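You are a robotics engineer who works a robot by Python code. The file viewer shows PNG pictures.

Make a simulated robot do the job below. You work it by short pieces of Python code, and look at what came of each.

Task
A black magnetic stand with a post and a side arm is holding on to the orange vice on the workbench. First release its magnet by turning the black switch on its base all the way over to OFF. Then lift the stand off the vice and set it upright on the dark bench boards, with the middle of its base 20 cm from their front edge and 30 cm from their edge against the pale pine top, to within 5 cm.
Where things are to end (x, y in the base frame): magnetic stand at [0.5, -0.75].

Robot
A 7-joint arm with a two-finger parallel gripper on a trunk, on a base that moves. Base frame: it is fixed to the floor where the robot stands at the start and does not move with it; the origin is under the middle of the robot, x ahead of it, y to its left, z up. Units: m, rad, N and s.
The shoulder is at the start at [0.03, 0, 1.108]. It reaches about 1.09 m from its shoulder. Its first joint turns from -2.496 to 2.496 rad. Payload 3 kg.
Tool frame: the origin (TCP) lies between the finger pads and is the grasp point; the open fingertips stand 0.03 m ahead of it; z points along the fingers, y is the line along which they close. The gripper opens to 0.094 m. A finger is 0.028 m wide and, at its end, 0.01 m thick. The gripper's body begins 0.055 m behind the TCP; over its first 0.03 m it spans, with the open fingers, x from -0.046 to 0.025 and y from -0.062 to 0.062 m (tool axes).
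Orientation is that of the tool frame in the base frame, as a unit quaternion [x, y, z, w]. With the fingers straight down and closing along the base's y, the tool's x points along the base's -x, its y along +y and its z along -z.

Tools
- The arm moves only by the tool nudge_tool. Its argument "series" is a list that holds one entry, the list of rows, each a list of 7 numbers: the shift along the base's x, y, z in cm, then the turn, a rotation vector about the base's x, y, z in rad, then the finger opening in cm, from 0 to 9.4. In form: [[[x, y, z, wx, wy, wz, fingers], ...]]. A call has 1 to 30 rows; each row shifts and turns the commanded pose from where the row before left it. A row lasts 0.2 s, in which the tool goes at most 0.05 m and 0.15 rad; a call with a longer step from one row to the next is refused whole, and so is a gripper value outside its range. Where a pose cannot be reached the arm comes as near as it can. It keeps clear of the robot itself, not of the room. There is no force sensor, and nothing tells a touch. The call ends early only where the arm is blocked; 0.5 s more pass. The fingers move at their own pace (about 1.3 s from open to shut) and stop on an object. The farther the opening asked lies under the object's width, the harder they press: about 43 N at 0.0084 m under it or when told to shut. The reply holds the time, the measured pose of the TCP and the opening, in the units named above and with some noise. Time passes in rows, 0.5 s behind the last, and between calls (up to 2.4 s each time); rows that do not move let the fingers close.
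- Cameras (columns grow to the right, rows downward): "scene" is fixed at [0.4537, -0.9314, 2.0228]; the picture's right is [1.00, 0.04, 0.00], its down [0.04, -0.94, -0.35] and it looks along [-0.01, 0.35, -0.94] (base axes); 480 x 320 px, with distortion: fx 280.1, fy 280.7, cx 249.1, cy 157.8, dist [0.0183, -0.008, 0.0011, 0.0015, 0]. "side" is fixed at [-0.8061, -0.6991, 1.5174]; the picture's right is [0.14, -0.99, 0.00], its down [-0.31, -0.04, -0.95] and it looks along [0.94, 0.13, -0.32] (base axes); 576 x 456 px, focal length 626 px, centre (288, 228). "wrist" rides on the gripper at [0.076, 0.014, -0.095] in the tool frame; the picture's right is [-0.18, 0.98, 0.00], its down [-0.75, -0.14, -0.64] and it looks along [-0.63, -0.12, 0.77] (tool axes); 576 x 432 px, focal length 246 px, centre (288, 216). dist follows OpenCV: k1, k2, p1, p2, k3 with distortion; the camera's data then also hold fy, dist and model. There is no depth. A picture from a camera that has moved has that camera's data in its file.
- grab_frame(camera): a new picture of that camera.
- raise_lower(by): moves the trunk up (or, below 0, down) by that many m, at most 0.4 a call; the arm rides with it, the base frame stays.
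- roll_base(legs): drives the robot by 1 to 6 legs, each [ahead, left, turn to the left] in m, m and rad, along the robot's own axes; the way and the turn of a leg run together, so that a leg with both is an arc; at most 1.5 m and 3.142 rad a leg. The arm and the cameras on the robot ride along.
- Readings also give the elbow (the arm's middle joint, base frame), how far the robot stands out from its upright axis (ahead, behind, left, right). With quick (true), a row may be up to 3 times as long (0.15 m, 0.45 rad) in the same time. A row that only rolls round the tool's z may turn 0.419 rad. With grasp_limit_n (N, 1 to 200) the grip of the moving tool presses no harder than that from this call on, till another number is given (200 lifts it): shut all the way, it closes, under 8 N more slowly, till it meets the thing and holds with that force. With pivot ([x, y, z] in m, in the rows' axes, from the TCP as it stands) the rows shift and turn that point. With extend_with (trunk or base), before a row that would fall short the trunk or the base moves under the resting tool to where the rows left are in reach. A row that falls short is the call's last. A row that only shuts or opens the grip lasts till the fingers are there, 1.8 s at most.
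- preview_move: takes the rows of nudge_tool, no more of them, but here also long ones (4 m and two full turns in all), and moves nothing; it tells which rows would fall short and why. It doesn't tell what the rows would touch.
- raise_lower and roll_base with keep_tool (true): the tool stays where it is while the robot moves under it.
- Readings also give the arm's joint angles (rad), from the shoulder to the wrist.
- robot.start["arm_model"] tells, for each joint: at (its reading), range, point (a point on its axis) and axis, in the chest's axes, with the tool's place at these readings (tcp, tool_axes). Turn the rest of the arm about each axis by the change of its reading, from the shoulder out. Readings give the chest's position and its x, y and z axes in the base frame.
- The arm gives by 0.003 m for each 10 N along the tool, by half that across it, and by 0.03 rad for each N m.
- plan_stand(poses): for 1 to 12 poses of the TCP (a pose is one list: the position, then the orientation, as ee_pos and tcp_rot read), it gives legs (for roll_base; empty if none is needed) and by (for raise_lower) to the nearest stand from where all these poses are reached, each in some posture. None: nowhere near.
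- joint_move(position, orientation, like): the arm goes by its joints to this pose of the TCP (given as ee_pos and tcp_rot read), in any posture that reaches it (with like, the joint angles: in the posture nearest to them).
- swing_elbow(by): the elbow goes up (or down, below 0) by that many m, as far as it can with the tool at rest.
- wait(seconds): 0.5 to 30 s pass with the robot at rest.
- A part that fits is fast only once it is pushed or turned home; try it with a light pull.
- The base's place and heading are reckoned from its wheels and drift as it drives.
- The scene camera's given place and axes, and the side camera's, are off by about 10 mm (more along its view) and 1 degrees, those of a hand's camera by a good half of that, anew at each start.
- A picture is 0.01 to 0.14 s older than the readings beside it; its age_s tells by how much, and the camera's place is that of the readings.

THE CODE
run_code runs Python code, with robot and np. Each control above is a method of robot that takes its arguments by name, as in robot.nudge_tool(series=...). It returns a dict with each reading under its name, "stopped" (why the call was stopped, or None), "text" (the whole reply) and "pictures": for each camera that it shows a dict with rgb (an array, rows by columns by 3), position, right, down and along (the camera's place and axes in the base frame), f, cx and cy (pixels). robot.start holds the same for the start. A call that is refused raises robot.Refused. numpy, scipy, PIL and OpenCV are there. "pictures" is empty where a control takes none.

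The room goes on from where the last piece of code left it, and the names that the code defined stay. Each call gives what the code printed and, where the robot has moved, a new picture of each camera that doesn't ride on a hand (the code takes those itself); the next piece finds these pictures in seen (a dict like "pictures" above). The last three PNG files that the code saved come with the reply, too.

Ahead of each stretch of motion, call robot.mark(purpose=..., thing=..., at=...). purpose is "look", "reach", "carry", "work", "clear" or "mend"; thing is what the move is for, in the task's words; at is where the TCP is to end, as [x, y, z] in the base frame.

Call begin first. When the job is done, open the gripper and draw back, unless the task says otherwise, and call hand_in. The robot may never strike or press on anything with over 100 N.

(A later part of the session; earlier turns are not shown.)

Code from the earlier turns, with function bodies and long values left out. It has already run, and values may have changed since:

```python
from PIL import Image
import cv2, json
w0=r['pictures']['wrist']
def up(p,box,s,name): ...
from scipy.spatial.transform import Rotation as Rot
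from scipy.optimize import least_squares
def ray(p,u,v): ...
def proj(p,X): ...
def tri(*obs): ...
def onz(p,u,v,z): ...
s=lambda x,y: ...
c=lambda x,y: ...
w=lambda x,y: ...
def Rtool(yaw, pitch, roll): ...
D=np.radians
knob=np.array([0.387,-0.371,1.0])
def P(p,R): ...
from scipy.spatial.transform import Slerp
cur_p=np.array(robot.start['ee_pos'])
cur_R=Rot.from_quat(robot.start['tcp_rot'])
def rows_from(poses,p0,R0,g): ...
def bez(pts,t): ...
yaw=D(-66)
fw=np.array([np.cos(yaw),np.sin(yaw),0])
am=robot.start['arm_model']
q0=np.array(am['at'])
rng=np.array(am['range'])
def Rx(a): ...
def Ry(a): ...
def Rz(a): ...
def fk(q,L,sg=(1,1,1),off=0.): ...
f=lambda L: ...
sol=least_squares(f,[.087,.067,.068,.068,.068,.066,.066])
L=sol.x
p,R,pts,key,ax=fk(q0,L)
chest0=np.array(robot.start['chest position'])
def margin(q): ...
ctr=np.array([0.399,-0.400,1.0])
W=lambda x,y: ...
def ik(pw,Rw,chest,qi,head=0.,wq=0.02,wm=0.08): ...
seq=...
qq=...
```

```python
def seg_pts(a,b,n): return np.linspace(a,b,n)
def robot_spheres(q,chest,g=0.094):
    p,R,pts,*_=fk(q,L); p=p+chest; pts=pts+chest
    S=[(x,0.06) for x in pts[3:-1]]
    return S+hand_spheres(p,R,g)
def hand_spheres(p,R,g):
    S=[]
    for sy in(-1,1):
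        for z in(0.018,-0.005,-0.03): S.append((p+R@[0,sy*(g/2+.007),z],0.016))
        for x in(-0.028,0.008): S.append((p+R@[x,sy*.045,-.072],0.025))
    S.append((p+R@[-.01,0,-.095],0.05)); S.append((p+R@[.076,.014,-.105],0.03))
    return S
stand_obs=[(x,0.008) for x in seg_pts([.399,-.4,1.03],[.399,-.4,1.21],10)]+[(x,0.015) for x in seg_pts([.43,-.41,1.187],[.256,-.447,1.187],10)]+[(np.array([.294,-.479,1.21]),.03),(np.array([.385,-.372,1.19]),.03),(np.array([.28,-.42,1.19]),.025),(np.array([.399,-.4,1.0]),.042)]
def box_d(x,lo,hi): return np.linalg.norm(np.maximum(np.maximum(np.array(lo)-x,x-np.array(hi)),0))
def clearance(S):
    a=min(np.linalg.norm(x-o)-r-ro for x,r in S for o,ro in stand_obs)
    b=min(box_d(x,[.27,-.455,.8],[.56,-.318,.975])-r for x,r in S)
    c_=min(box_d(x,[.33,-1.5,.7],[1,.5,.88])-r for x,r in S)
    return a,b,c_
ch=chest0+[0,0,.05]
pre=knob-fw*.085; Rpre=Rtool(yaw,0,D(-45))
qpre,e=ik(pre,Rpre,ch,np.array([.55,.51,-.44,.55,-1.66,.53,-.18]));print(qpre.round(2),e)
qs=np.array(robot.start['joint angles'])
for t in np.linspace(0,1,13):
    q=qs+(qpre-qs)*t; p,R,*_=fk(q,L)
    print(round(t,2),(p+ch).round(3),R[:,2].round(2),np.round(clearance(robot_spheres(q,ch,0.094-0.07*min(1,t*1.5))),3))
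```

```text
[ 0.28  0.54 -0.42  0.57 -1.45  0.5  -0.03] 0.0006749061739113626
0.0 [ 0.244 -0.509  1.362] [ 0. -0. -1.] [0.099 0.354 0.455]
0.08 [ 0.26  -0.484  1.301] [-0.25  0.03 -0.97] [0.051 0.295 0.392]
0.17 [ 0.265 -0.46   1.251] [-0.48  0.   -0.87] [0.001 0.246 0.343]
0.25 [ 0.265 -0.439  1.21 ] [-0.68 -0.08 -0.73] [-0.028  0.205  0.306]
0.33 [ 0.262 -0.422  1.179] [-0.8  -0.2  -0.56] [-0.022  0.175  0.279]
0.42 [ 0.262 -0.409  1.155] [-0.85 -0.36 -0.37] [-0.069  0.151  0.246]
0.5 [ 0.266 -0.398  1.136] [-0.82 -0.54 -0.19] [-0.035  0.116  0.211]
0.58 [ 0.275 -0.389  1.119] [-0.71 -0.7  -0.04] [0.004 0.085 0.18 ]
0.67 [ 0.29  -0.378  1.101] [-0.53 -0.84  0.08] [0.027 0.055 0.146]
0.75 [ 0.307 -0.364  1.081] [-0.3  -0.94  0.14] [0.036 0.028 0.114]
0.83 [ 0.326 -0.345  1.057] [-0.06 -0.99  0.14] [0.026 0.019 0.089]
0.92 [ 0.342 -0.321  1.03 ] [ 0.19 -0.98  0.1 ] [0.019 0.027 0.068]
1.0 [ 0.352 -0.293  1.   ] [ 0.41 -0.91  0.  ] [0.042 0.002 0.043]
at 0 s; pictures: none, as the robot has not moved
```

```python
from scipy.optimize import minimize
pre=knob-fw*.095+[0,0,.012]; Rpre=Rtool(yaw,0,D(-45))
qpre,e=ik(pre,Rpre,ch,np.array([.55,.51,-.44,.55,-1.66,.53,-.18]),wq=0.1);print(qpre.round(2),e)
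SO=np.array([o for o,r in stand_obs]);SR=np.array([r for o,r in stand_obs])
def clr_fast(S):
    X=np.array([x for x,r in S]);r=np.array([r for x,r in S])
    a=(np.linalg.norm(X[:,None]-SO[None],axis=2)-r[:,None]-SR[None]).min()
    b=(np.linalg.norm(np.maximum(np.maximum(np.array([.27,-.455,.8])-X,X-np.array([.56,-.318,.975])),0),axis=1)-r).min()
    return a,b
T=np.linspace(0,1,21)
def path(x): 
    return [bez([qs,x[:7],x[7:],qpre],t) for t in T]
def gop(t): return 0.094-0.07*min(1,t*1.6)
def res(x):
    Q=path(x);out=[];P_=[];R_=[]
    for t,q in zip(T,Q):
        p,R,*_=fk(q,L);P_.append(p);R_.append(R)
        a,b=clr_fast(robot_spheres(q,ch,gop(t)))
        out+=[30*max(0,.05-a),30*max(0,min(.05,.015+(1-t)*.3)-b)]
        out+=list(5*np.maximum(0,.06-margin(q)))
    P_=np.array(P_)
    out+=list((np.diff(P_,axis=0)*6).ravel())
    out+=list((Rot.from_matrix(np.array(R_[1:]))*Rot.from_matrix(np.array(R_[:-1])).inv()).as_rotvec().ravel()*1.0)
    out+=list((np.diff(np.array(Q),axis=0)*np.array([1,2,1.5,2,.5,1.5,.5])*.6).ravel())
    return np.array(out)
x0=np.r_[qs+(qpre-qs)/3+[-.3,-.1,0,0,0,0,0],qs+(qpre-qs)*2/3+[-.3,-.1,0,0,0,0,0]]
so=least_squares(res,x0,max_nfev=40);xo=so.x
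for t,q in zip(T,path(xo)):
    p,R,*_=fk(q,L)
    print(round(t,2),(p+ch).round(3),R[:,2].round(2),np.round(clr_fast(robot_spheres(q,ch,gop(t))),3),q.round(2))
```

```text
[ 0.2   0.53 -0.4   0.59 -1.43  0.48  0.01] 0.0016641548223653147
0.0 [ 0.244 -0.509  1.362] [ 0. -0. -1.] [0.099 0.354] [ 0.86  0.19  0.2   0.22 -0.34  0.55 -1.12]
0.05 [ 0.249 -0.47   1.362] [-0.11 -0.04 -0.99] [0.103 0.353] [ 0.82  0.16  0.17  0.27 -0.43  0.53 -1.06]
0.1 [ 0.253 -0.437  1.357] [-0.22 -0.1  -0.97] [0.092 0.347] [ 0.77  0.13  0.15  0.32 -0.51  0.51 -1.  ]
0.15 [ 0.256 -0.409  1.347] [-0.31 -0.17 -0.93] [0.084 0.336] [ 0.71  0.11  0.12  0.36 -0.58  0.49 -0.94]
0.2 [ 0.26  -0.385  1.333] [-0.39 -0.25 -0.88] [0.079 0.323] [ 0.65  0.1   0.09  0.4  -0.65  0.47 -0.88]
0.25 [ 0.265 -0.366  1.316] [-0.45 -0.34 -0.83] [0.076 0.308] [ 0.59  0.1   0.06  0.43 -0.7   0.46 -0.81]
0.3 [ 0.27  -0.349  1.298] [-0.49 -0.42 -0.76] [0.063 0.291] [ 0.52  0.11  0.04  0.46 -0.76  0.44 -0.74]
0.35 [ 0.276 -0.334  1.279] [-0.52 -0.5  -0.69] [0.053 0.273] [ 0.46  0.12  0.01  0.49 -0.81  0.43 -0.68]
0.4 [ 0.281 -0.321  1.258] [-0.53 -0.58 -0.62] [0.049 0.255] [ 0.39  0.13 -0.02  0.51 -0.85  0.41 -0.61]
0.45 [ 0.285 -0.31   1.238] [-0.52 -0.66 -0.54] [0.05  0.238] [ 0.33  0.16 -0.05  0.53 -0.89  0.4  -0.54]
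0.5 [ 0.289 -0.301  1.219] [-0.5  -0.73 -0.46] [0.05 0.22] [ 0.27  0.18 -0.08  0.54 -0.94  0.4  -0.47]
0.55 [ 0.293 -0.295  1.201] [-0.47 -0.8  -0.38] [0.049 0.202] [ 0.22  0.21 -0.1   0.56 -0.97  0.39 -0.41]
0.6 [ 0.297 -0.29   1.183] [-0.42 -0.86 -0.29] [0.051 0.185] [ 0.17  0.24 -0.13  0.57 -1.01  0.39 -0.34]
0.65 [ 0.302 -0.287  1.167] [-0.36 -0.91 -0.21] [0.054 0.168] [ 0.13  0.28 -0.17  0.58 -1.05  0.39 -0.28]
0.7 [ 0.308 -0.286  1.151] [-0.28 -0.95 -0.12] [0.056 0.149] [ 0.1   0.31 -0.2   0.58 -1.09  0.39 -0.23]
0.75 [ 0.315 -0.287  1.134] [-0.18 -0.98 -0.05] [0.061 0.131] [ 0.09  0.35 -0.23  0.59 -1.14  0.4  -0.17]
0.8 [ 0.322 -0.287  1.116] [-0.07 -1.    0.  ] [0.069 0.114] [ 0.08  0.39 -0.26  0.59 -1.19  0.41 -0.12]
0.85 [ 0.33  -0.288  1.095] [ 0.05 -1.    0.04] [0.08  0.096] [ 0.09  0.43 -0.3   0.59 -1.24  0.42 -0.08]
0.9 [ 0.338 -0.288  1.071] [ 0.17 -0.98  0.05] [0.064 0.071] [ 0.11  0.46 -0.33  0.59 -1.3   0.44 -0.05]
0.95 [ 0.344 -0.287  1.044] [ 0.29 -0.96  0.04] [0.052 0.043] [ 0.15  0.5  -0.37  0.59 -1.36  0.46 -0.02]
1.0 [ 0.348 -0.284  1.012] [ 0.41 -0.91  0.  ] [0.051 0.017] [ 0.2   0.53 -0.4   0.59 -1.43  0.48  0.01]
at 0 s; pictures: none, as the robot has not moved
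```

```python
def jposes(Q,ch): 
    out=[]
    for q in Q:
        p,R,*_=fk(q,L); out.append((p+ch,Rot.from_matrix(R)))
    return out
Tn=np.linspace(0,1,23); ease=lambda t: 0.5*t+0.5*(3*t*t-2*t**3)
Qp=[bez([qs,xo[:7],xo[7:],qpre],ease(t)) for t in Tn]
ps=jposes(Qp,ch)
# start from the measured pose, blending the small model offset away
p_s=cur_p+[0,0,.05]; dp=p_s-ps[0][0]
ps=[(p+dp*(1-t),R) for (p,R),t in zip(ps,Tn)]
gs=[9.4-7*min(1,t*1.5) for t in Tn[1:]]
rows=rows_from(ps[1:],p_s,cur_R,gs)
a=np.array(rows);print(np.linalg.norm(a[:,:3],axis=1).max(),np.linalg.norm(a[:,3:6],axis=1).max())
print(robot.preview_move(series=[rows])['text'])
more=[(knob-fw*.02,Rtool(yaw,0,D(-45))),(knob-fw*.02,Rtool(yaw,0,D(45))),(knob-fw*.05+[0,0,.015],Rtool(yaw,D(15),D(10))),(ctr+[0,0,.008]-fw*.01,Rtool(yaw,D(28),0)),(ctr+[0,-.02,.06],Rtool(yaw,D(28),0)),(np.array([.47,-.65,1.03]),Rtool(yaw,D(28),0))]
print(robot.preview_move(series=[rows+rows_from(more,*ps[-1],2.4)])['text'])
```

```text
2.709845850715377 0.16270718104974816
every row is in reach
every row is in reach
at 0 s; pictures: scene, side
```

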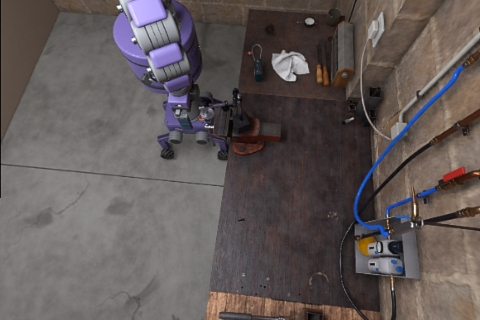

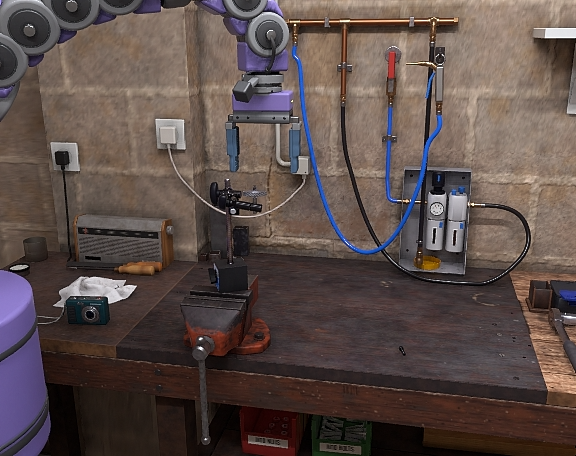

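```python
Tn=np.linspace(0,1,28)
Qp=[bez([qs,xo[:7],xo[7:],qpre],ease(t)) for t in Tn]
robot.mark(purpose='reach',thing='black switch of the magnetic stand',at=[float(v) for v in pre])
r=robot.raise_lower(by=0.05);print(r['text'])
p_s=np.array(r['ee_pos']);R_s=Rot.from_quat(r['tcp_rot'])
ps=jposes(Qp,ch); dp=p_s-ps[0][0]
ps=[(p+dp*(1-t),R) for (p,R),t in zip(ps,Tn)]
gs=[9.4-6.8*min(1,t*1.5) for t in Tn[1:]]
rows=rows_from(ps[1:],p_s,R_s,gs)
a=np.array(rows);print(np.linalg.norm(a[:,:3],axis=1).max(),np.linalg.norm(a[:,3:6],axis=1).max())
pv=robot.preview_move(series=[rows])['text'];print(pv)
if pv.startswith('every'):
    r=robot.nudge_tool(series=[rows]);print(r['text'])
    cmd_p,cmd_R=ps[-1]
    r1=robot.grab_frame(camera='wrist');w1=r1['pictures']['wrist'];st1=r
    up(w1,(0,0,576,432),2,'w1.png')
```

```text
t: 1.2
ee_pos: [0.2467, -0.5136, 1.3578]
tcp_rot: [0.0, 1.0, 0.001, -0.001]
gripper_width: 0.0941
joint angles: [0.805, 0.19, 0.234, 0.211, -0.393, 0.555, -1.11]
elbow: [0.1444, -0.3083, 1.6302]
trunk travel left (down, up): [-0.25, 0.14]
robot x, y, heading: [-0.0034, -0.0025, 0.002]
stands out: [0.311, 0.265, 0.235, 0.581]
chest position: [0.002, -0.0031, 1.243]
chest axes: [[1.0, -0.0001, -0.0012], [0.0001, 1.0, 0.0025], [0.0012, -0.0025, 1.0]]
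2.2080835859932146 0.13262374879830177
every row is in reach
t: 7.1
ee_pos: [0.3474, -0.2821, 1.0113]
tcp_rot: [0.695, -0.13, 0.4, 0.583]
gripper_width: 0.0261
joint angles: [0.232, 0.536, -0.52, 0.592, -1.276, 0.438, 0.002]
elbow: [0.3406, 0.0829, 1.1606]
joints allow a turn about the tool's z of: [2.967, -2.967]
trunk travel left (down, up): [-0.25, 0.14]
robot x, y, heading: [-0.0034, -0.0025, 0.002]
stands out: [0.436, 0.265, 0.235, 0.32]
chest position: [0.0033, 0.0006, 1.2424]
chest axes: [[1.0, 0.0, -0.0021], [0.0, 1.0, -0.0003], [0.0021, 0.0003, 1.0]]
at 7 s; pictures: scene, side, w1.png
```

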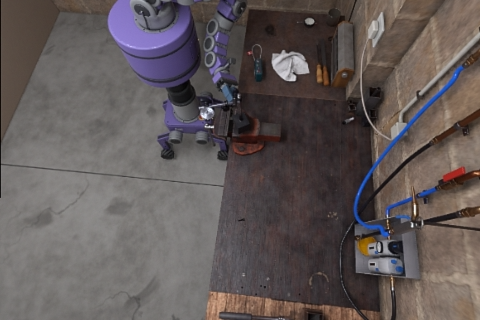

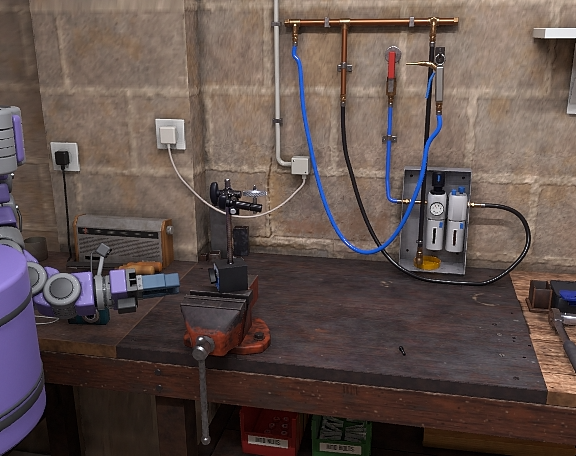

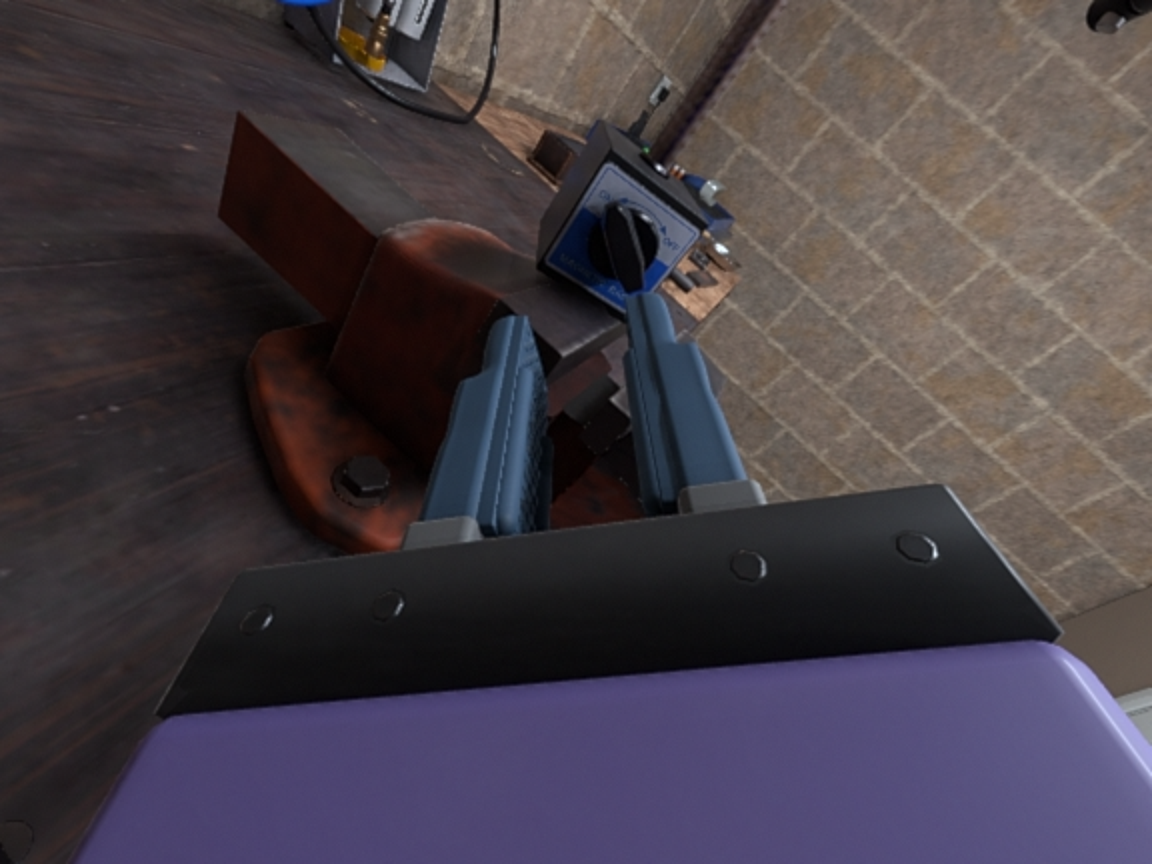

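```python
def avg(cam,n=6):
    ps_=[robot.grab_frame(camera=cam)['pictures'][cam] for _ in range(n)]
    p=dict(ps_[0]); p['rgb']=np.mean([q['rgb'].astype(float) for q in ps_],0).round().astype(np.uint8)
    for k in('position','right','down','along'): p[k]=np.mean([q[k] for q in ps_],0)
    return p
w1=avg('wrist');S1=avg('side');C1=avg('scene')
print({a:b for a,b in w1.items() if a!='rgb'})
def upg(p,box,s,name,gam=0.6,pts=None):
    a=(255*(p['rgb']/255.)**gam).astype(np.uint8)
    im=np.array(Image.fromarray(a).crop(box).resize(((box[2]-box[0])*s,(box[3]-box[1])*s),Image.BICUBIC))
    if pts is not None:
        for u,v in proj(p,pts): cv2.circle(im,(int((u+.5-box[0])*s),int((v+.5-box[1])*s)),3,(255,255,0),-1)
    Image.fromarray(im).save(name)
upg(w1,(240,50,370,180),8,'a.png')
upg(S1,(120,240,260,330),8,'b.png')
upg(C1,(205,70,265,140),14,'c.png')
```

```text
{'position': array([ 0.3481, -0.176 ,  1.0768]), 'right': array([-0.7559, -0.3346,  0.5628]), 'down': array([-0.6544,  0.4114, -0.6344]), 'along': array([-0.0192, -0.8478, -0.5299]), 'f': 246.4, 'cx': 288.0, 'cy': 216.0, 'age_s': 0.096}
at 7 s; pictures: a.png, b.png, c.png
```

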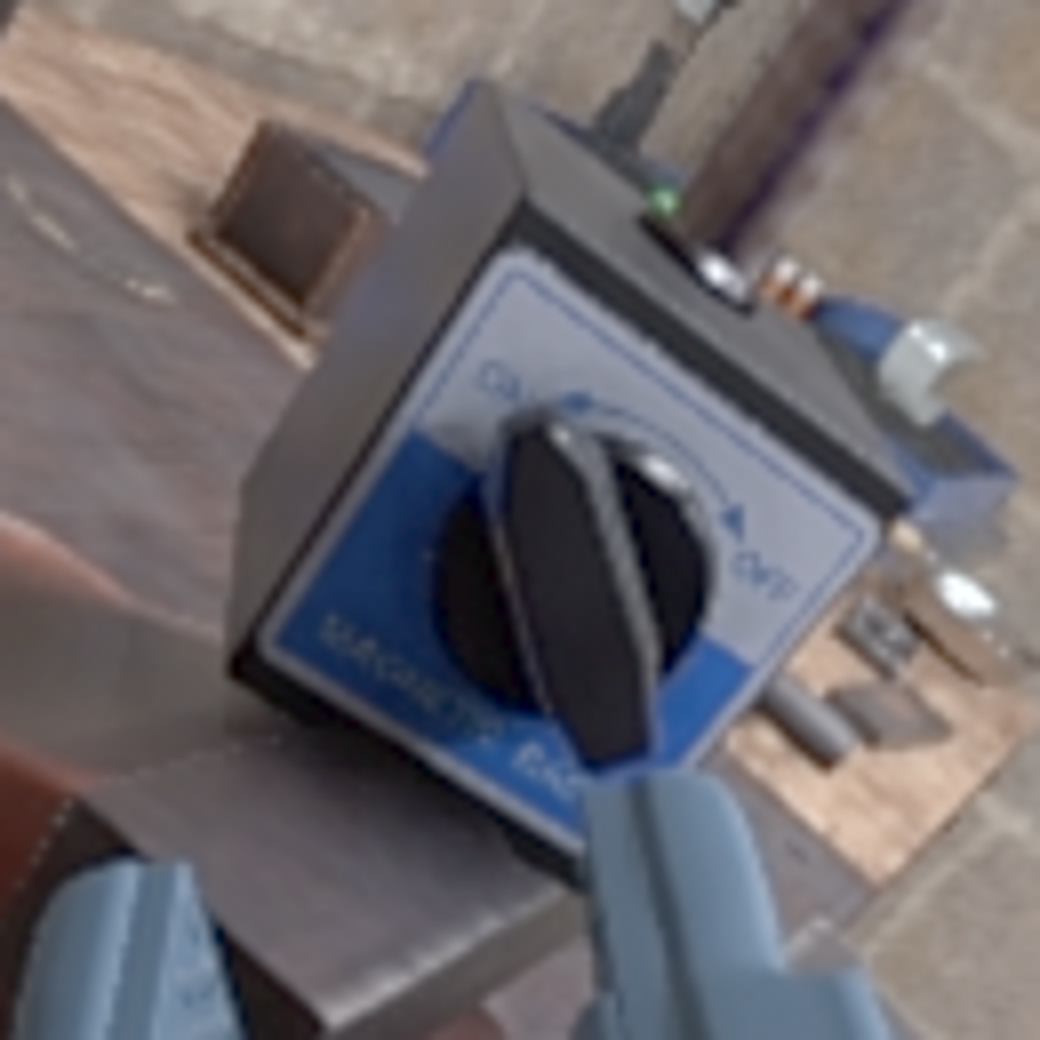

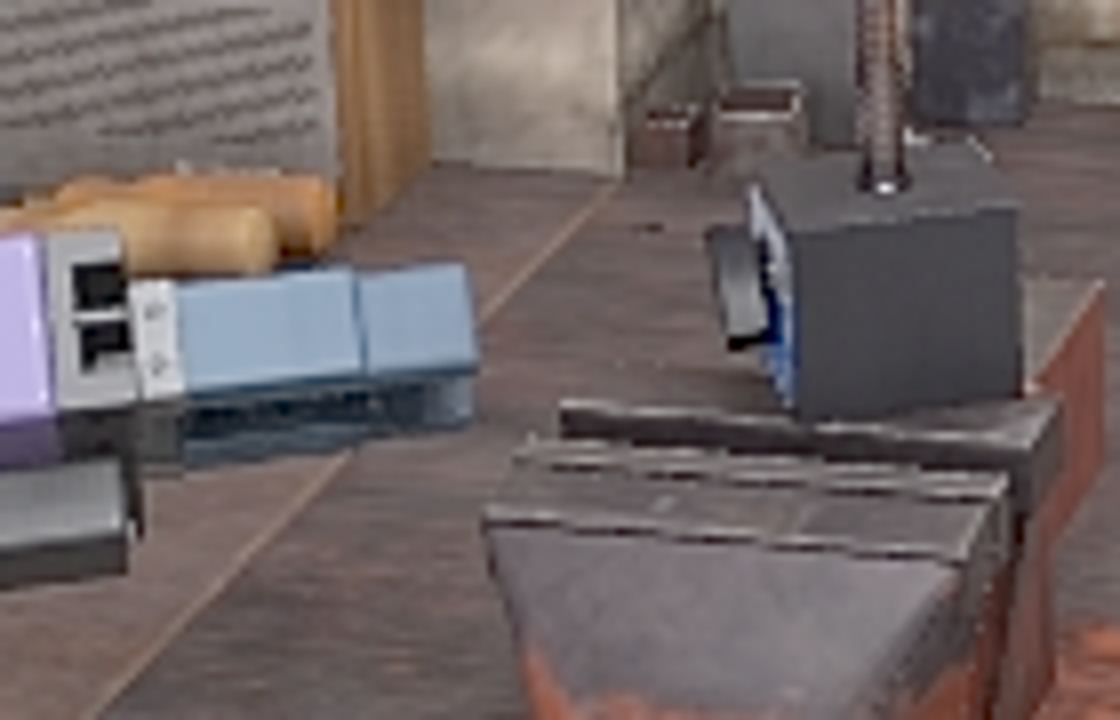

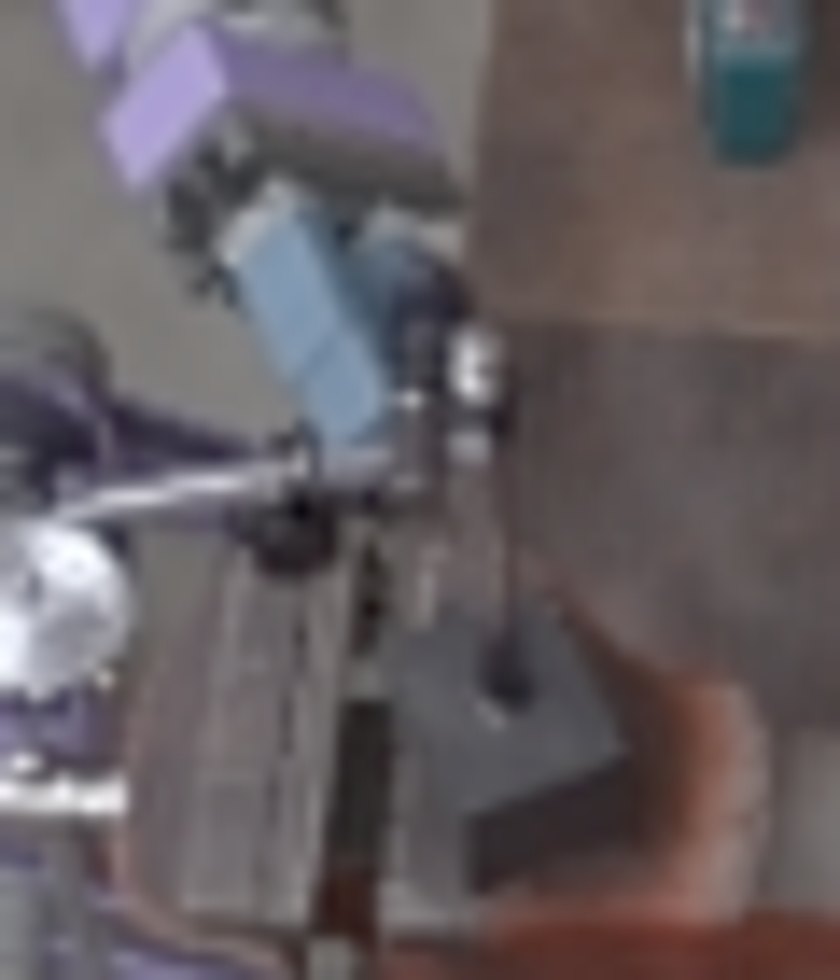

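```python
def tool_from_cam(p,ref):
    pass
# tool poses at the two wrist pictures
T0=(cur_p,cur_R); T1=(np.array(st1['ee_pos']),Rot.from_quat(st1['tcp_rot']))
def camR(p): return np.stack([p['right'],p['down'],p['along']],1)
Rm=T1[1].as_matrix().T@camR(w1); tm=T1[1].inv().apply(w1['position']-T1[0]); print(tm,Rm.T.round(3))
print(T0[1].inv().apply(w0['position']-T0[0]),(T0[1].as_matrix().T@camR(w0)).T.round(3))
def adj(p,d,wr=False):
    q=dict(p);R=camR(p)
    q['position']=p['position']+R@d[:3]; R2=R@Rot.from_rotvec(d[3:]).as_matrix()
    q['right'],q['down'],q['along']=R2.T; return q
A_=lambda x,y:(240+x/8-.5,50+y/8-.5)
B_=lambda x,y:(120+x/8-.5,240+y/8-.5)
Cc=lambda x,y:(205+x/14-.5,70+y/14-.5)
def tp(T,v): return T[0]+T[1].apply(v)
def model(x):
    o=x[18:21];yw=x[21];Wd,Ln,H=x[22:25];kz,ka,kl,kh,kw=x[25:30]
    f_=np.array([np.cos(yw),np.sin(yw),0]);rt=np.array([np.sin(yw),-np.cos(yw),0]);u=np.array([0,0,1.])
    B=lambda a,b,c:o+rt*a*Wd/2+f_*b*Ln+u*c*H   # o: bottom middle of the switch face
    k=o+u*kz; kd=u*np.cos(ka)+rt*np.sin(ka); kn=rt*np.cos(ka)-u*np.sin(ka)
    K=lambda a,b,h:k+kd*a*kl/2+kn*b*kw/2-f_*h*kh
    return B,K,k
def resid(x,show=False):
    Sd=adj(S1,x[0:6]);Cd=adj(C1,x[6:12]);W0=adj(w0,x[12:18]);W1=adj(w1,x[12:18])
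    B,K,k=model(x); F=x[30:].reshape(-1,3)
    g0=.047;g1=.013
    ob=[(W1,B(-1,0,1),A_(524,197),.5),(W1,B(1,0,1),A_(912,500),.7),(W1,B(-1,0,0),A_(228,668),.7),(W1,B(-1,1,1),A_(484,82),1),(W1,B(-1,1,0),A_(243,485),1.5),
     (Sd,B(1,0,1),B_(792,234),.5),(Sd,B(1,1,1),B_(1016,208),.5),(Sd,B(1,0,0),B_(798,418),.7),(Sd,B(1,1,0),B_(1025,397),.7),(Sd,B(-1,0,1),B_(750,175),.8),
     (Cd,B(1,1,1),Cc(468,815),.6),(Cd,B(-1,1,1),Cc(628,752),.6),(Cd,B(-1,0,1),Cc(555,590),.8),(Cd,B(1,1,0),Cc(472,892),.8),
     (W1,K(1,0,1),A_(533,428),.7),(W1,K(-1,0,1),A_(618,762),.7),(W1,K(0,-1,1),A_(523,603),1),(W1,K(0,1,1),A_(626,582),1),(W1,K(0,0,.15),A_(572,574),1),
     (Sd,K(1,0,1),B_(706,236),.8),(Sd,K(-1,0,1),B_(728,345),.8),
     (W1,tp(T1,[.014,g1,.03]),A_(583,783),1),(W1,tp(T1,[.014,-g1,.03]),A_(190,860),1),
     (W0,tp(T0,[.014,g0,.03]),(751/2-.5,273/2-.5),1),(W0,tp(T0,[.014,-g0,.03]),(410/2-.5,337/2-.5),1),(W0,tp(T0,[-.014,-g0,.03]),(444/2-.5,407/2-.5),1.5),
     (Sd,tp(T1,[.014,g1+.01,.03]),B_(463,264),1),(Sd,tp(T1,[-.014,g1+.01,.03]),B_(479,368),1),
     (Sd,tp(T0,[.0,g0+.005,.03]),s(371,104)[1:],1.5),(Sd,tp(T0,[.0,-g0-.005,.03]),s(672,112)[1:],1.5),
     (Cd,tp(T1,[-.014,g1+.01,.03]),Cc(338,452),1),
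     (Sd,F[0],B_(562,405),.7),(W0,F[0],W(765,292)[1:],.7),(W1,F[0],A_(325,1025),1),
     (Sd,F[1],B_(484,513),.7),(W0,F[1],W(797,62)[1:],.7),
     (Sd,F[2],B_(962,557),.7),(W0,F[2],W(315,117)[1:],.7),(Cd,F[2],Cc(182,912),1),
     (Sd,F[3],s(474,215)[1:],1),(W0,F[3],w(661,358)[1:],1),(Cd,F[3],c(190,370)[1:],1),
     (Sd,F[4],(548,403),1.5),(W0,F[4],w(122,264)[1:],1),(Cd,F[4],(210,291),1.5),
     (Sd,F[5],(116,347),1.5),(W0,F[5],w(941,160)[1:],1),(Cd,F[5],c(408,230)[1:],1),
     (Sd,F[6],(402.5,350),1),(W0,F[6],w(386,315)[1:],1),(Cd,F[6],(241.5,219.5),1)]
    out=[]
    for p,X,uv,sg in ob:
        e=proj(p,X)[0]-uv; out+=list(e/sg)
        if show: print(e.round(1),end=' ')
    out+=list(x[0:3]/[.01,.01,.015])+list(x[3:6]/.015)+list(x[6:9]/[.01,.01,.015])+list(x[9:12]/.015)+list(x[12:15]/.005)+list(x[15:18]/.009)
    out+=[(F[0][2]-x[20])/.001,(F[1][2]-x[20])/.001,(F[2][2]-x[20])/.001,(F[4][2]-F[5][2])/.005]
    return np.array(out)
x0=np.r_[np.zeros(18),.387,-.372,.973,yaw,.05,.06,.055,.027,D(-45),.038,.014,.011, .364,-.323,.973,.303,-.322,.972,.293,-.448,.972,.294,-.48,1.21,.3,-1.05,.82,.36,-.144,.82,.42,-.79,.82]
sb=least_squares(resid,x0,loss='soft_l1',x_scale=0.01);xb=sb.x
resid(xb,True);print()
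cov=np.linalg.inv(sb.jac.T@sb.jac);sd=np.sqrt(np.diag(cov))
print('cams',xb[:18].round(4));print('o',xb[18:21].round(4),sd[18:21].round(4),'yaw',np.degrees(xb[21]),np.degrees(sd[21]),'dims',xb[22:25].round(4))
print('knob z,ang,len,h,w',xb[25],np.degrees(xb[26]),xb[27:30].round(4),sd[25:30].round(4));print(xb[30:].reshape(-1,3).round(4))
B,K,k=model(xb);print('axis',k,'in tool',T1[1].inv().apply(k-T1[0]))
```

```text
[ 0.07712582  0.0154475  -0.09675192] [[-0.186  0.983  0.   ]
 [-0.754 -0.142 -0.641]
 [-0.63  -0.119  0.768]]
[ 0.07708842  0.01508842 -0.09411602] [[-0.184  0.983  0.001]
 [-0.753 -0.14  -0.643]
 [-0.632 -0.119  0.766]]
[-0.2 -0.1] [-1.  -0.5] [-0.7  0.2] [0.5 0.1] [0.3 0.1] [-0.5  0. ] [0.1 0.2] [-0.3  1.2] [-0.5  0.5] [ 0.6 -0.8] [ 0.3 -0. ] [0.2 0.2] [-0.3 -0.5] [0.7 0.4] [0.3 0.1] [ 0.3 -0. ] [0.8 2.2] [0.6 0.8] [-0.  -0.6] [ 1.8 -0.2] [1.6 0.6] [-2.9 -0.1] [-0.1 -1.2] [0.5 0.9] [ 0.3 -0.5] [1.  2.8] [ 0.1 -0.2] [-0.3 -0.5] [ 0.6 -0.2] [0.2 0.2] [0.1 0.8] [-0.2  0.1] [0.1 0.1] [ 0.4 -0.4] [ 0.5 -1.3] [ 0.2 -0.3] [-0.1 -0.9] [-0.2 -0.1] [-0.2 -0.8] [-0.3  0.5] [-0.1  0.3] [-1. -0.] [ 1.1 -4.8] [ 0.5 -0.6] [-0.8  0.2] [-1.1  0.7] [-0.2  0.5] [-0.8 -0. ] [-0.5  0.5] [-0.6  1. ] [-0.2 -0.3] 
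cams [ 0.0036 -0.012   0.0177  0.0038  0.0006  0.0007 -0.003   0.001  -0.0059
 -0.0035 -0.0071  0.0108 -0.0028  0.0025  0.0029 -0.011   0.002   0.0067]
o [ 0.3798 -0.3861  0.9949] [0.0006 0.0014 0.0009] yaw -65.53060353273021 0.7551171255630236 dims [0.0477 0.059  0.0532]
knob z,ang,len,h,w 0.0292738823263481 -51.73172704821624 [0.0342 0.0114 0.0102] [0.0009 0.0247 0.0009 0.0019 0.0015]
[[ 0.3654 -0.3318  0.9938]
 [ 0.305  -0.3311  0.9942]
 [ 0.2949 -0.4529  0.9943]
 [ 0.2867 -0.4869  1.2287]
 [ 0.2898 -1.0434  0.85  ]
 [ 0.3538 -0.1618  0.8531]
 [ 0.4014 -0.7736  0.8675]]
axis [ 0.37980494 -0.38607443  1.02416292] in tool [0.00033015 0.0178813  0.10819596]
at 7 s; pictures: none, as the robot has not moved
```

```python
mt=np.array([.076,.014,-.095]); 
Rm=Rot.from_matrix(np.array([[-0.185,0.983,0],[-0.7535,-0.141,-0.642],[-0.631,-0.119,0.767]]).T).as_matrix()
def Tof(p):
    R=Rot.from_matrix(camR(p)@Rm.T); return (p['position']-R.apply(mt),R)
print(Tof(w0)[0],Tof(w1)[0],cmd_p, (Tof(w1)[1]*cmd_R.inv()).as_rotvec())
T0=Tof(w0);T1=Tof(w1)
sb=least_squares(resid,xb,loss='soft_l1',x_scale=1.0);xb=sb.x
print('cams',xb[:18].round(4));print('o',xb[18:21].round(4),'yaw',np.degrees(xb[21]),'dims',xb[22:25].round(4))
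print('knob z,ang,len,h,w',xb[25],np.degrees(xb[26]),xb[27:30].round(4));print(xb[30:].reshape(-1,3).round(4))
B,K,k=model(xb);print('axis',k,'in tool',T1[1].inv().apply(k-T1[0]))
def rect(p,org,rt,upv,half=.035,n=840,gam=.55):
    g=(np.arange(n)+.5-n/2)/n*2*half
    X=org+g[None,:,None]*rt-g[:,None,None]*upv
    uv=proj(p,X.reshape(-1,3)).reshape(n,n,2).astype(np.float32)
    a=(255*(p['rgb']/255.)**gam).astype(np.uint8)
    im=cv2.remap(a,uv[...,0],uv[...,1],cv2.INTER_CUBIC)
    for d in np.arange(-half+.005,half,.01):
        i=int(n/2+d/half*n/2); im[i,::6]=(255,255,0); im[::6,i]=(255,255,0)
    return im
yw=xb[21];f_=np.array([np.cos(yw),np.sin(yw),0]);rt=np.array([np.sin(yw),-np.cos(yw),0]);U=np.array([0,0,1.])
W1=adj(w1,xb[12:18])
Image.fromarray(rect(W1,k,rt,U)).save('a.png');Image.fromarray(rect(W1,k-f_*xb[28],rt,U)).save('b.png')
```

```text
[ 0.24605224 -0.51190692  1.30823357] [ 0.34664639 -0.28063642  1.01319099] [ 0.34839392 -0.28423679  1.01197167] [-0.00027558 -0.00220793 -0.00170201]
cams [ 0.0037 -0.0085  0.0226  0.0071 -0.0011  0.0023 -0.0039  0.001  -0.0019
 -0.0013 -0.0071  0.01   -0.0023  0.0012  0.0026 -0.0138  0.0044  0.008 ]
o [ 0.3792 -0.3848  0.9967] yaw -65.74742944950472 dims [0.0473 0.0587 0.0527]
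knob z,ang,len,h,w 0.029079157633084506 -51.752813087363705 [0.0339 0.0113 0.0102]
[[ 0.3649 -0.3307  0.9958]
 [ 0.3046 -0.3301  0.996 ]
 [ 0.2946 -0.4514  0.996 ]
 [ 0.2859 -0.4857  1.2289]
 [ 0.2901 -1.0384  0.8518]
 [ 0.3537 -0.1609  0.8557]
 [ 0.4009 -0.7702  0.8693]]
axis [ 0.37917301 -0.38476849  1.02577546] in tool [3.74390987e-05 1.76102549e-02 1.08396102e-01]
at 7 s; pictures: a.png, b.png
```

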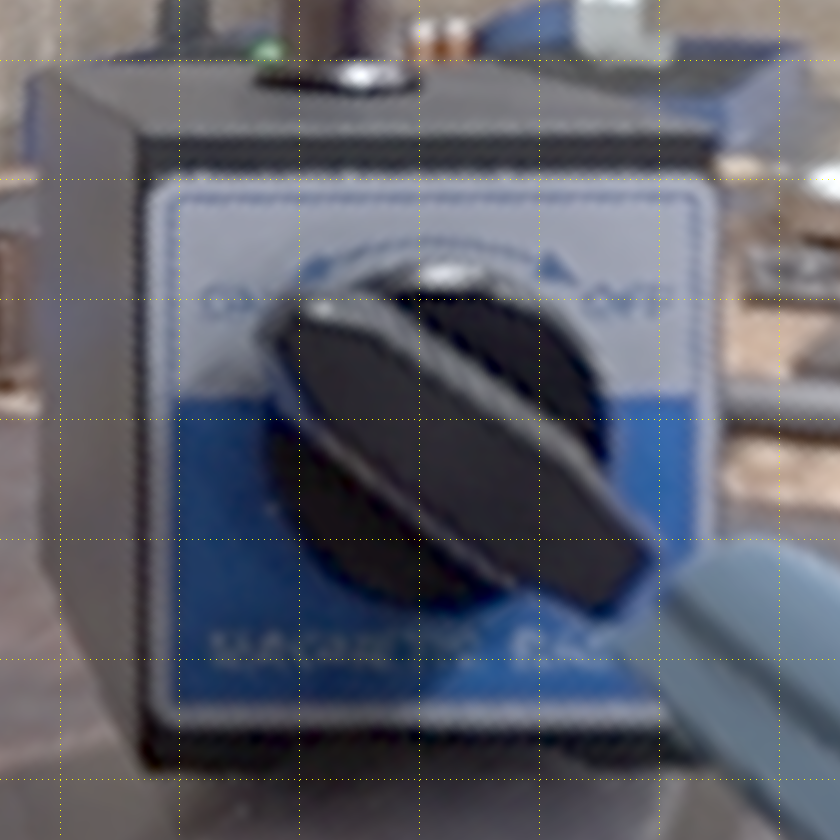

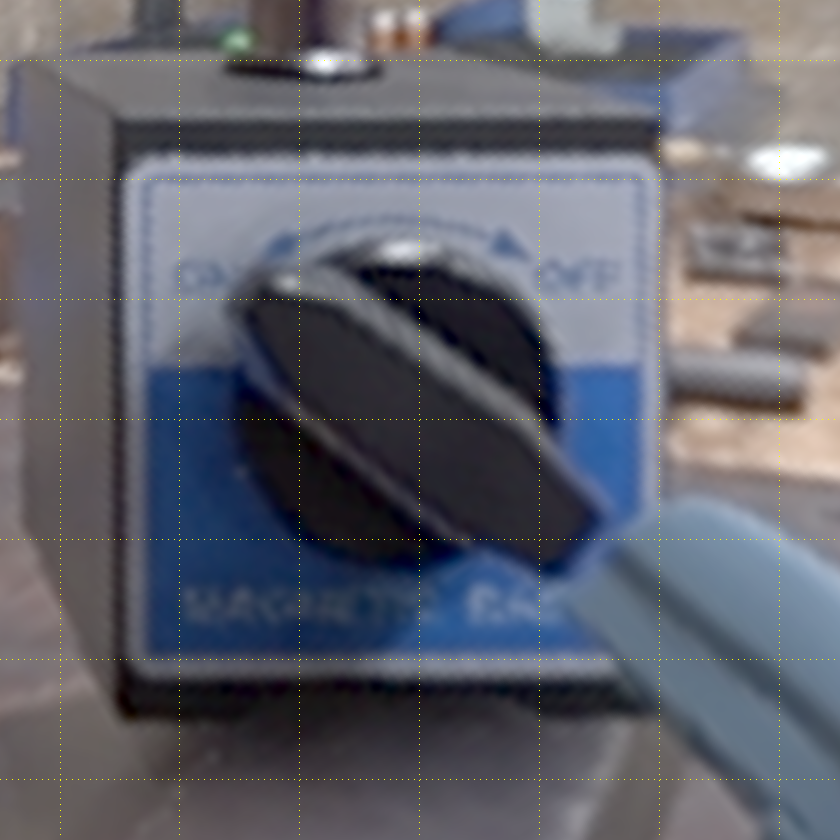

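```python
k1=k+rt*.0007-U*.0007
yaw=yw;fw=f_.copy()
def smooth(t): return 3*t*t-2*t**3
def go(ctrl,Rg,g,n,p0,R0,ease_=ease,**kw):
    sl=Slerp([0,1],Rot.concatenate([R0,Rg]))
    ts=[ease_(t) for t in np.linspace(0,1,n+1)[1:]]
    poses=[(bez([p0]+list(ctrl),t),sl(min(1,t))) for t in ts]
    rows=rows_from(poses,p0,R0,g)
    pv=robot.preview_move(series=[rows])['text']
    if not pv.startswith('every'): print('PREVIEW',pv); return None
    r=robot.nudge_tool(series=[rows],**kw);print(r['text']);return r
tgt=k1-fw*(.030+.0113+.010);Rk=Rtool(yaw,0,D(-50.5))
robot.mark(purpose='reach',thing='black switch of the magnetic stand',at=[float(v) for v in k1-fw*.034])
r=go([tgt-fw*.035,tgt],Rk,2.6,6,*T1)
w2=avg('wrist');S2=avg('side');T2=Tof(w2);print(T2[0],tgt,(T2[1]*Rk.inv()).as_rotvec())
W2=adj(w2,xb[12:18])
Image.fromarray(rect(W2,k1,rt,U)).save('b.png')
upg(w2,(230,70,370,210),7,'a.png');upg(S2,(120,240,260,330),8,'c.png')
```

```text
t: 8.9
ee_pos: [0.3567, -0.3335, 1.0244]
tcp_rot: [0.702, -0.096, 0.376, 0.597]
gripper_width: 0.0261
joint angles: [0.41, 0.51, -0.496, 0.595, -1.485, 0.476, -0.093]
elbow: [0.3638, 0.0153, 1.1802]
joints allow a turn about the tool's z of: [3.142, -2.793]
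trunk travel left (down, up): [-0.25, 0.14]
robot x, y, heading: [-0.0034, -0.0025, 0.002]
stands out: [0.456, 0.265, 0.235, 0.371]
chest position: [0.0032, -0.0004, 1.243]
chest axes: [[1.0, 0.0, -0.0021], [0.0, 1.0, 0.0], [0.0021, 0.0, 1.0]]
stopped in row 6: the arm was blocked; the commanded pose is now the measured one
[ 0.35615789 -0.33260724  1.02403713] [ 0.35746282 -0.33828358  1.02507546] [ 0.00548685 -0.00505471 -0.0020226 ]
at 9 s; pictures: scene, side, b.png, a.png, c.png
```

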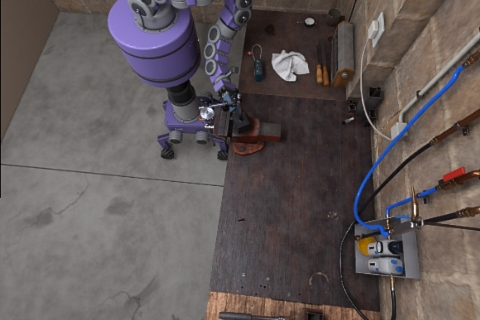

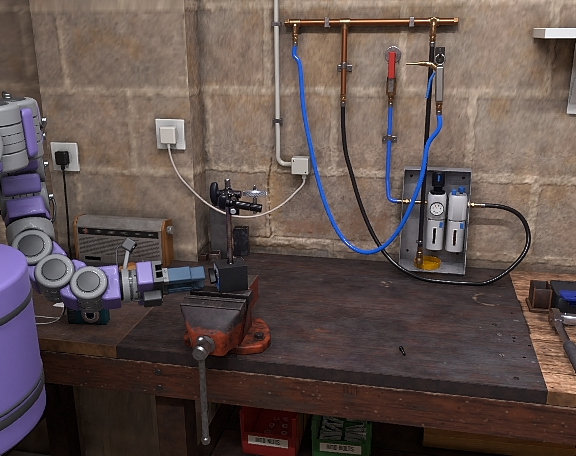

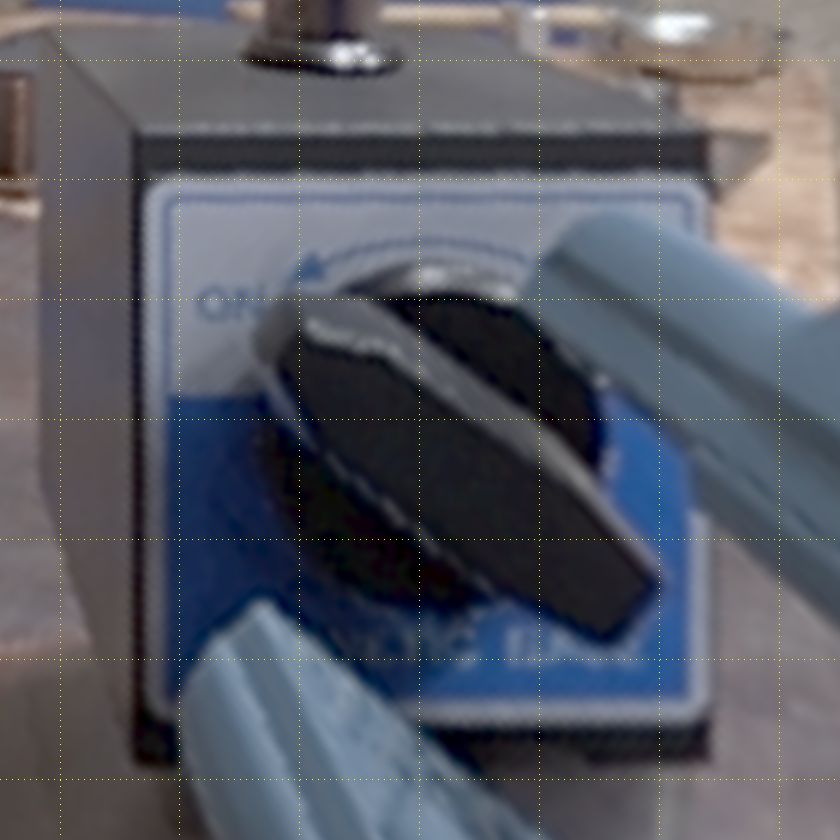

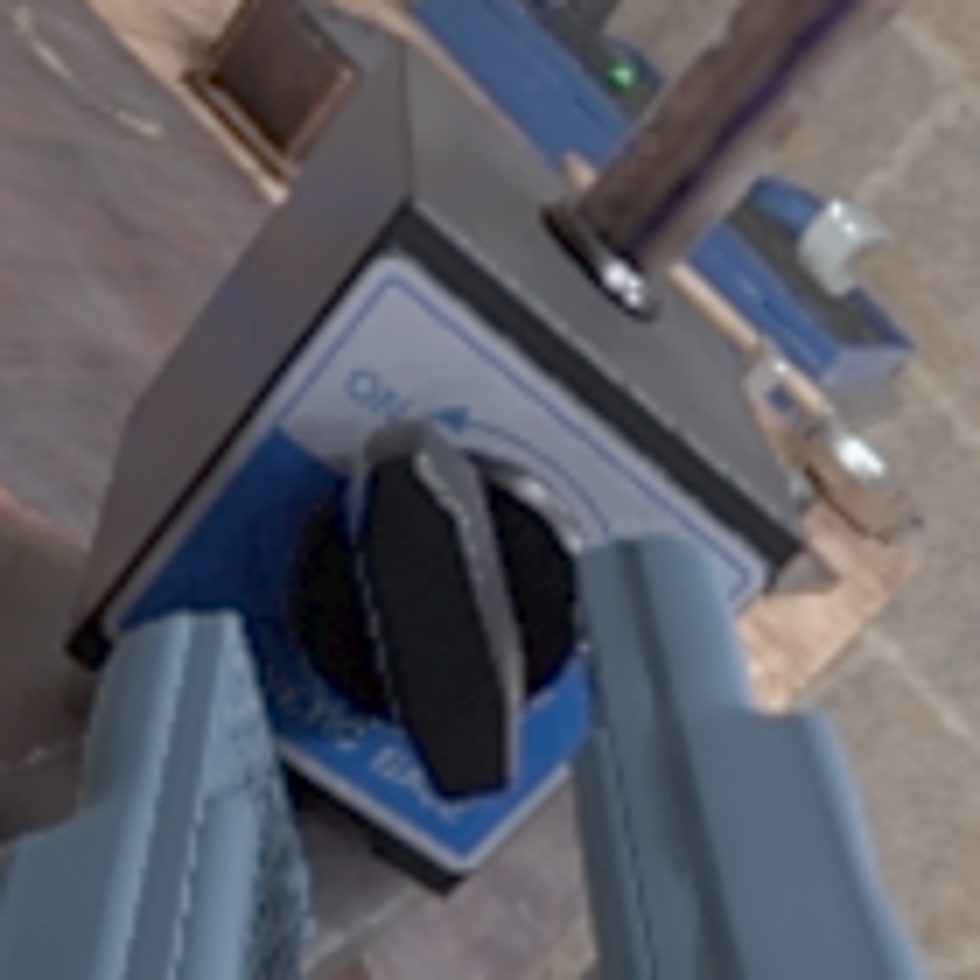

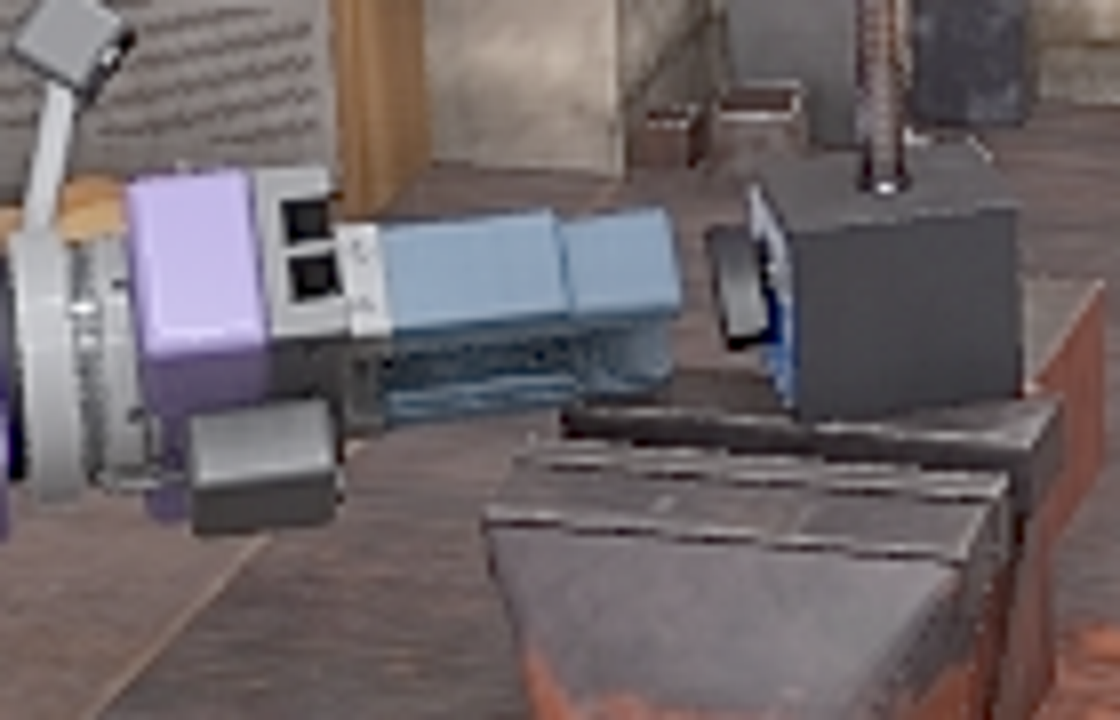

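```python
print('knob axis in tool',T2[1].inv().apply(k1-T2[0]))
Sd=adj(S2,xb[0:6])
fp=[tp(T2,[x,sy*(.013+t),z]) for x in(.014,-.014) for sy in(-1,1) for t,z in((0,.03),(.01,.03),(.0145,.003),(0,.003),(.016,-.04))]
B,K,_=model(xb)
kp=[K(a,b,1) +(k1-k) for a,b in((1,0),(-1,0),(0,1),(0,-1),(0,0))]+[k1]+[tp(T2,[x,0,.03]) for x in(.014,0,-.014)]
upg(W2,(200,90,400,290),5,'a.png',pts=np.array(fp+kp))
upg(Sd,(140,250,240,310),11,'c.png',pts=np.array(fp+[xb[30:33]]))
print('lowest thick corner',tp(T2,[-.014,-.0275,.003]),'vice corner',xb[30:33])
```

```text
knob axis in tool [-1.48455941e-05  1.58370639e-03  5.70102681e-02]
lowest thick corner [ 0.36364154 -0.33244453  0.99395028] vice corner [ 0.3649438  -0.33071062  0.99576697]
at 9 s; pictures: a.png, c.png
```

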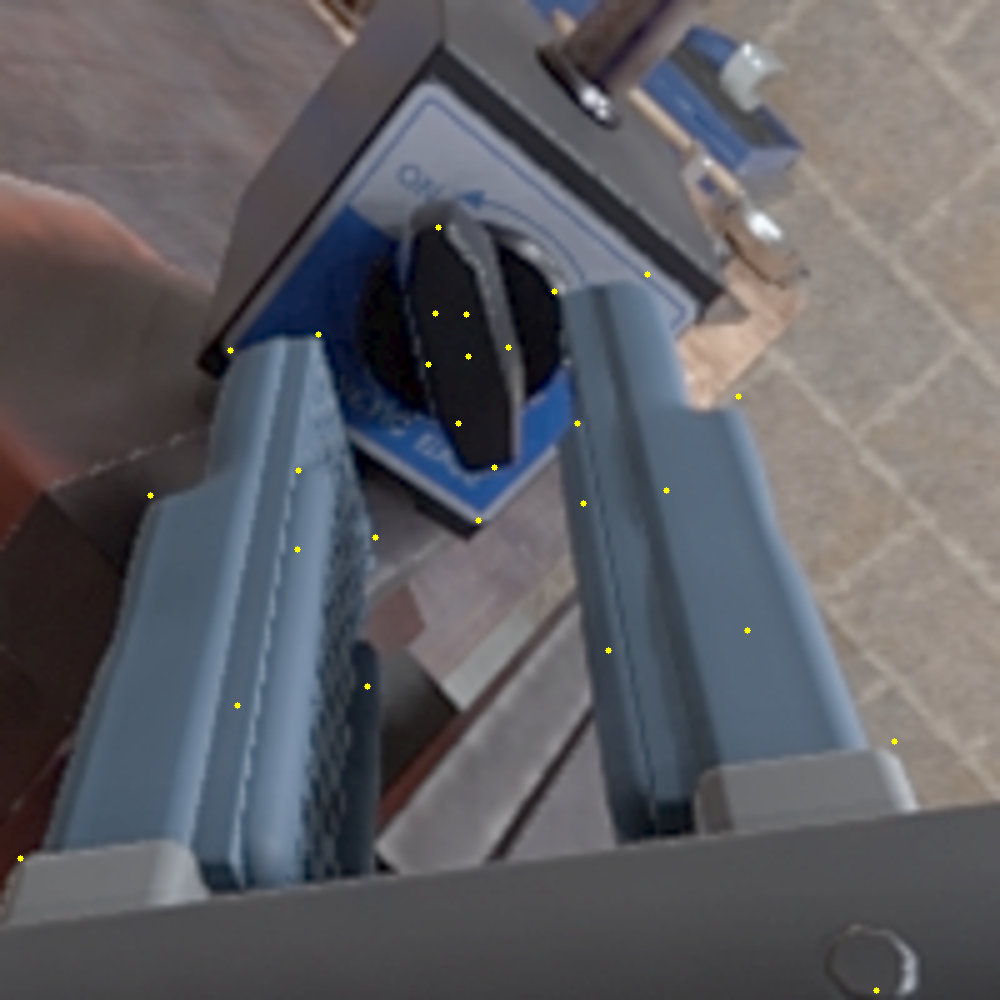

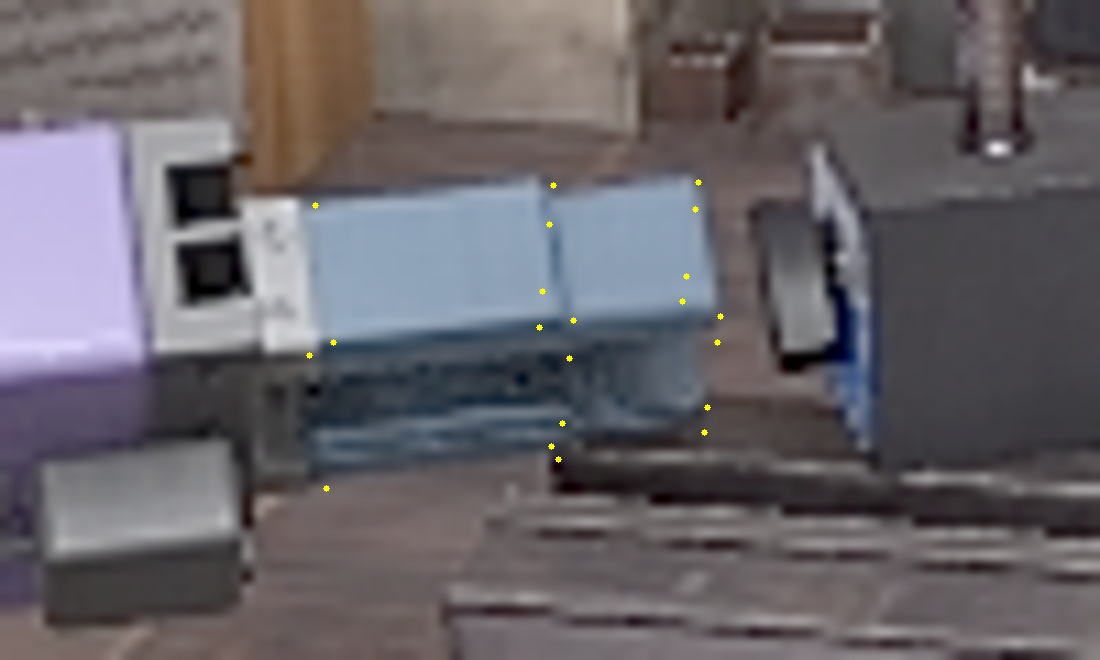

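```python
xt=Rk.apply([1,0,0])
tgt=k1-fw*.0345+xt*.004
lat=tgt-T2[0]; lat-=fw*(lat@fw)
robot.mark(purpose='reach',thing='black switch of the magnetic stand',at=[float(v) for v in tgt])
dist=(tgt-T2[0])@fw
sl=Slerp([0,1],Rot.concatenate([T2[1],Rk]))
prof=[(.4,0),(.8,0),(1,.1),(1,.35),(1,.62),(1,.85),(1,1)]
poses=[(T2[0]+lat*a+fw*dist*b,sl(a)) for a,b in prof]
r=robot.nudge_tool(series=[rows_from(poses,*T2,1.9)]);print(r['text'])
w3=avg('wrist');S3=avg('side',4);T3=Tof(w3);print(T3[0],tgt,(T3[1]*Rk.inv()).as_rotvec())
print('knob axis in tool',T3[1].inv().apply(k1-T3[0]))
W3=adj(w3,xb[12:18])
Image.fromarray(rect(W3,k1,rt,U)).save('b.png')
upg(w3,(200,90,400,290),5,'a.png');upg(S3,(140,240,260,330),9,'c.png')
```

```text
t: 10.5
ee_pos: [0.3662, -0.3532, 1.027]
tcp_rot: [0.699, -0.096, 0.375, 0.601]
gripper_width: 0.0191
joint angles: [0.501, 0.497, -0.51, 0.585, -1.541, 0.487, -0.154]
elbow: [0.3677, -0.0147, 1.1884]
joints allow a turn about the tool's z of: [3.142, -2.793]
trunk travel left (down, up): [-0.25, 0.14]
robot x, y, heading: [-0.0034, -0.0025, 0.002]
stands out: [0.457, 0.265, 0.235, 0.39]
chest position: [0.0032, -0.0009, 1.243]
chest axes: [[1.0, 0.0001, -0.0021], [-0.0001, 1.0, 0.0003], [0.0021, -0.0003, 1.0]]
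[ 0.36541392 -0.35309846  1.02704574] [ 0.36717767 -0.35233306  1.02761978] [-0.00115104 -0.00520425 -0.00249535]
knob axis in tool [-0.00215855 -0.00091041  0.034523  ]
at 11 s; pictures: scene, side, b.png, a.png, c.png
```

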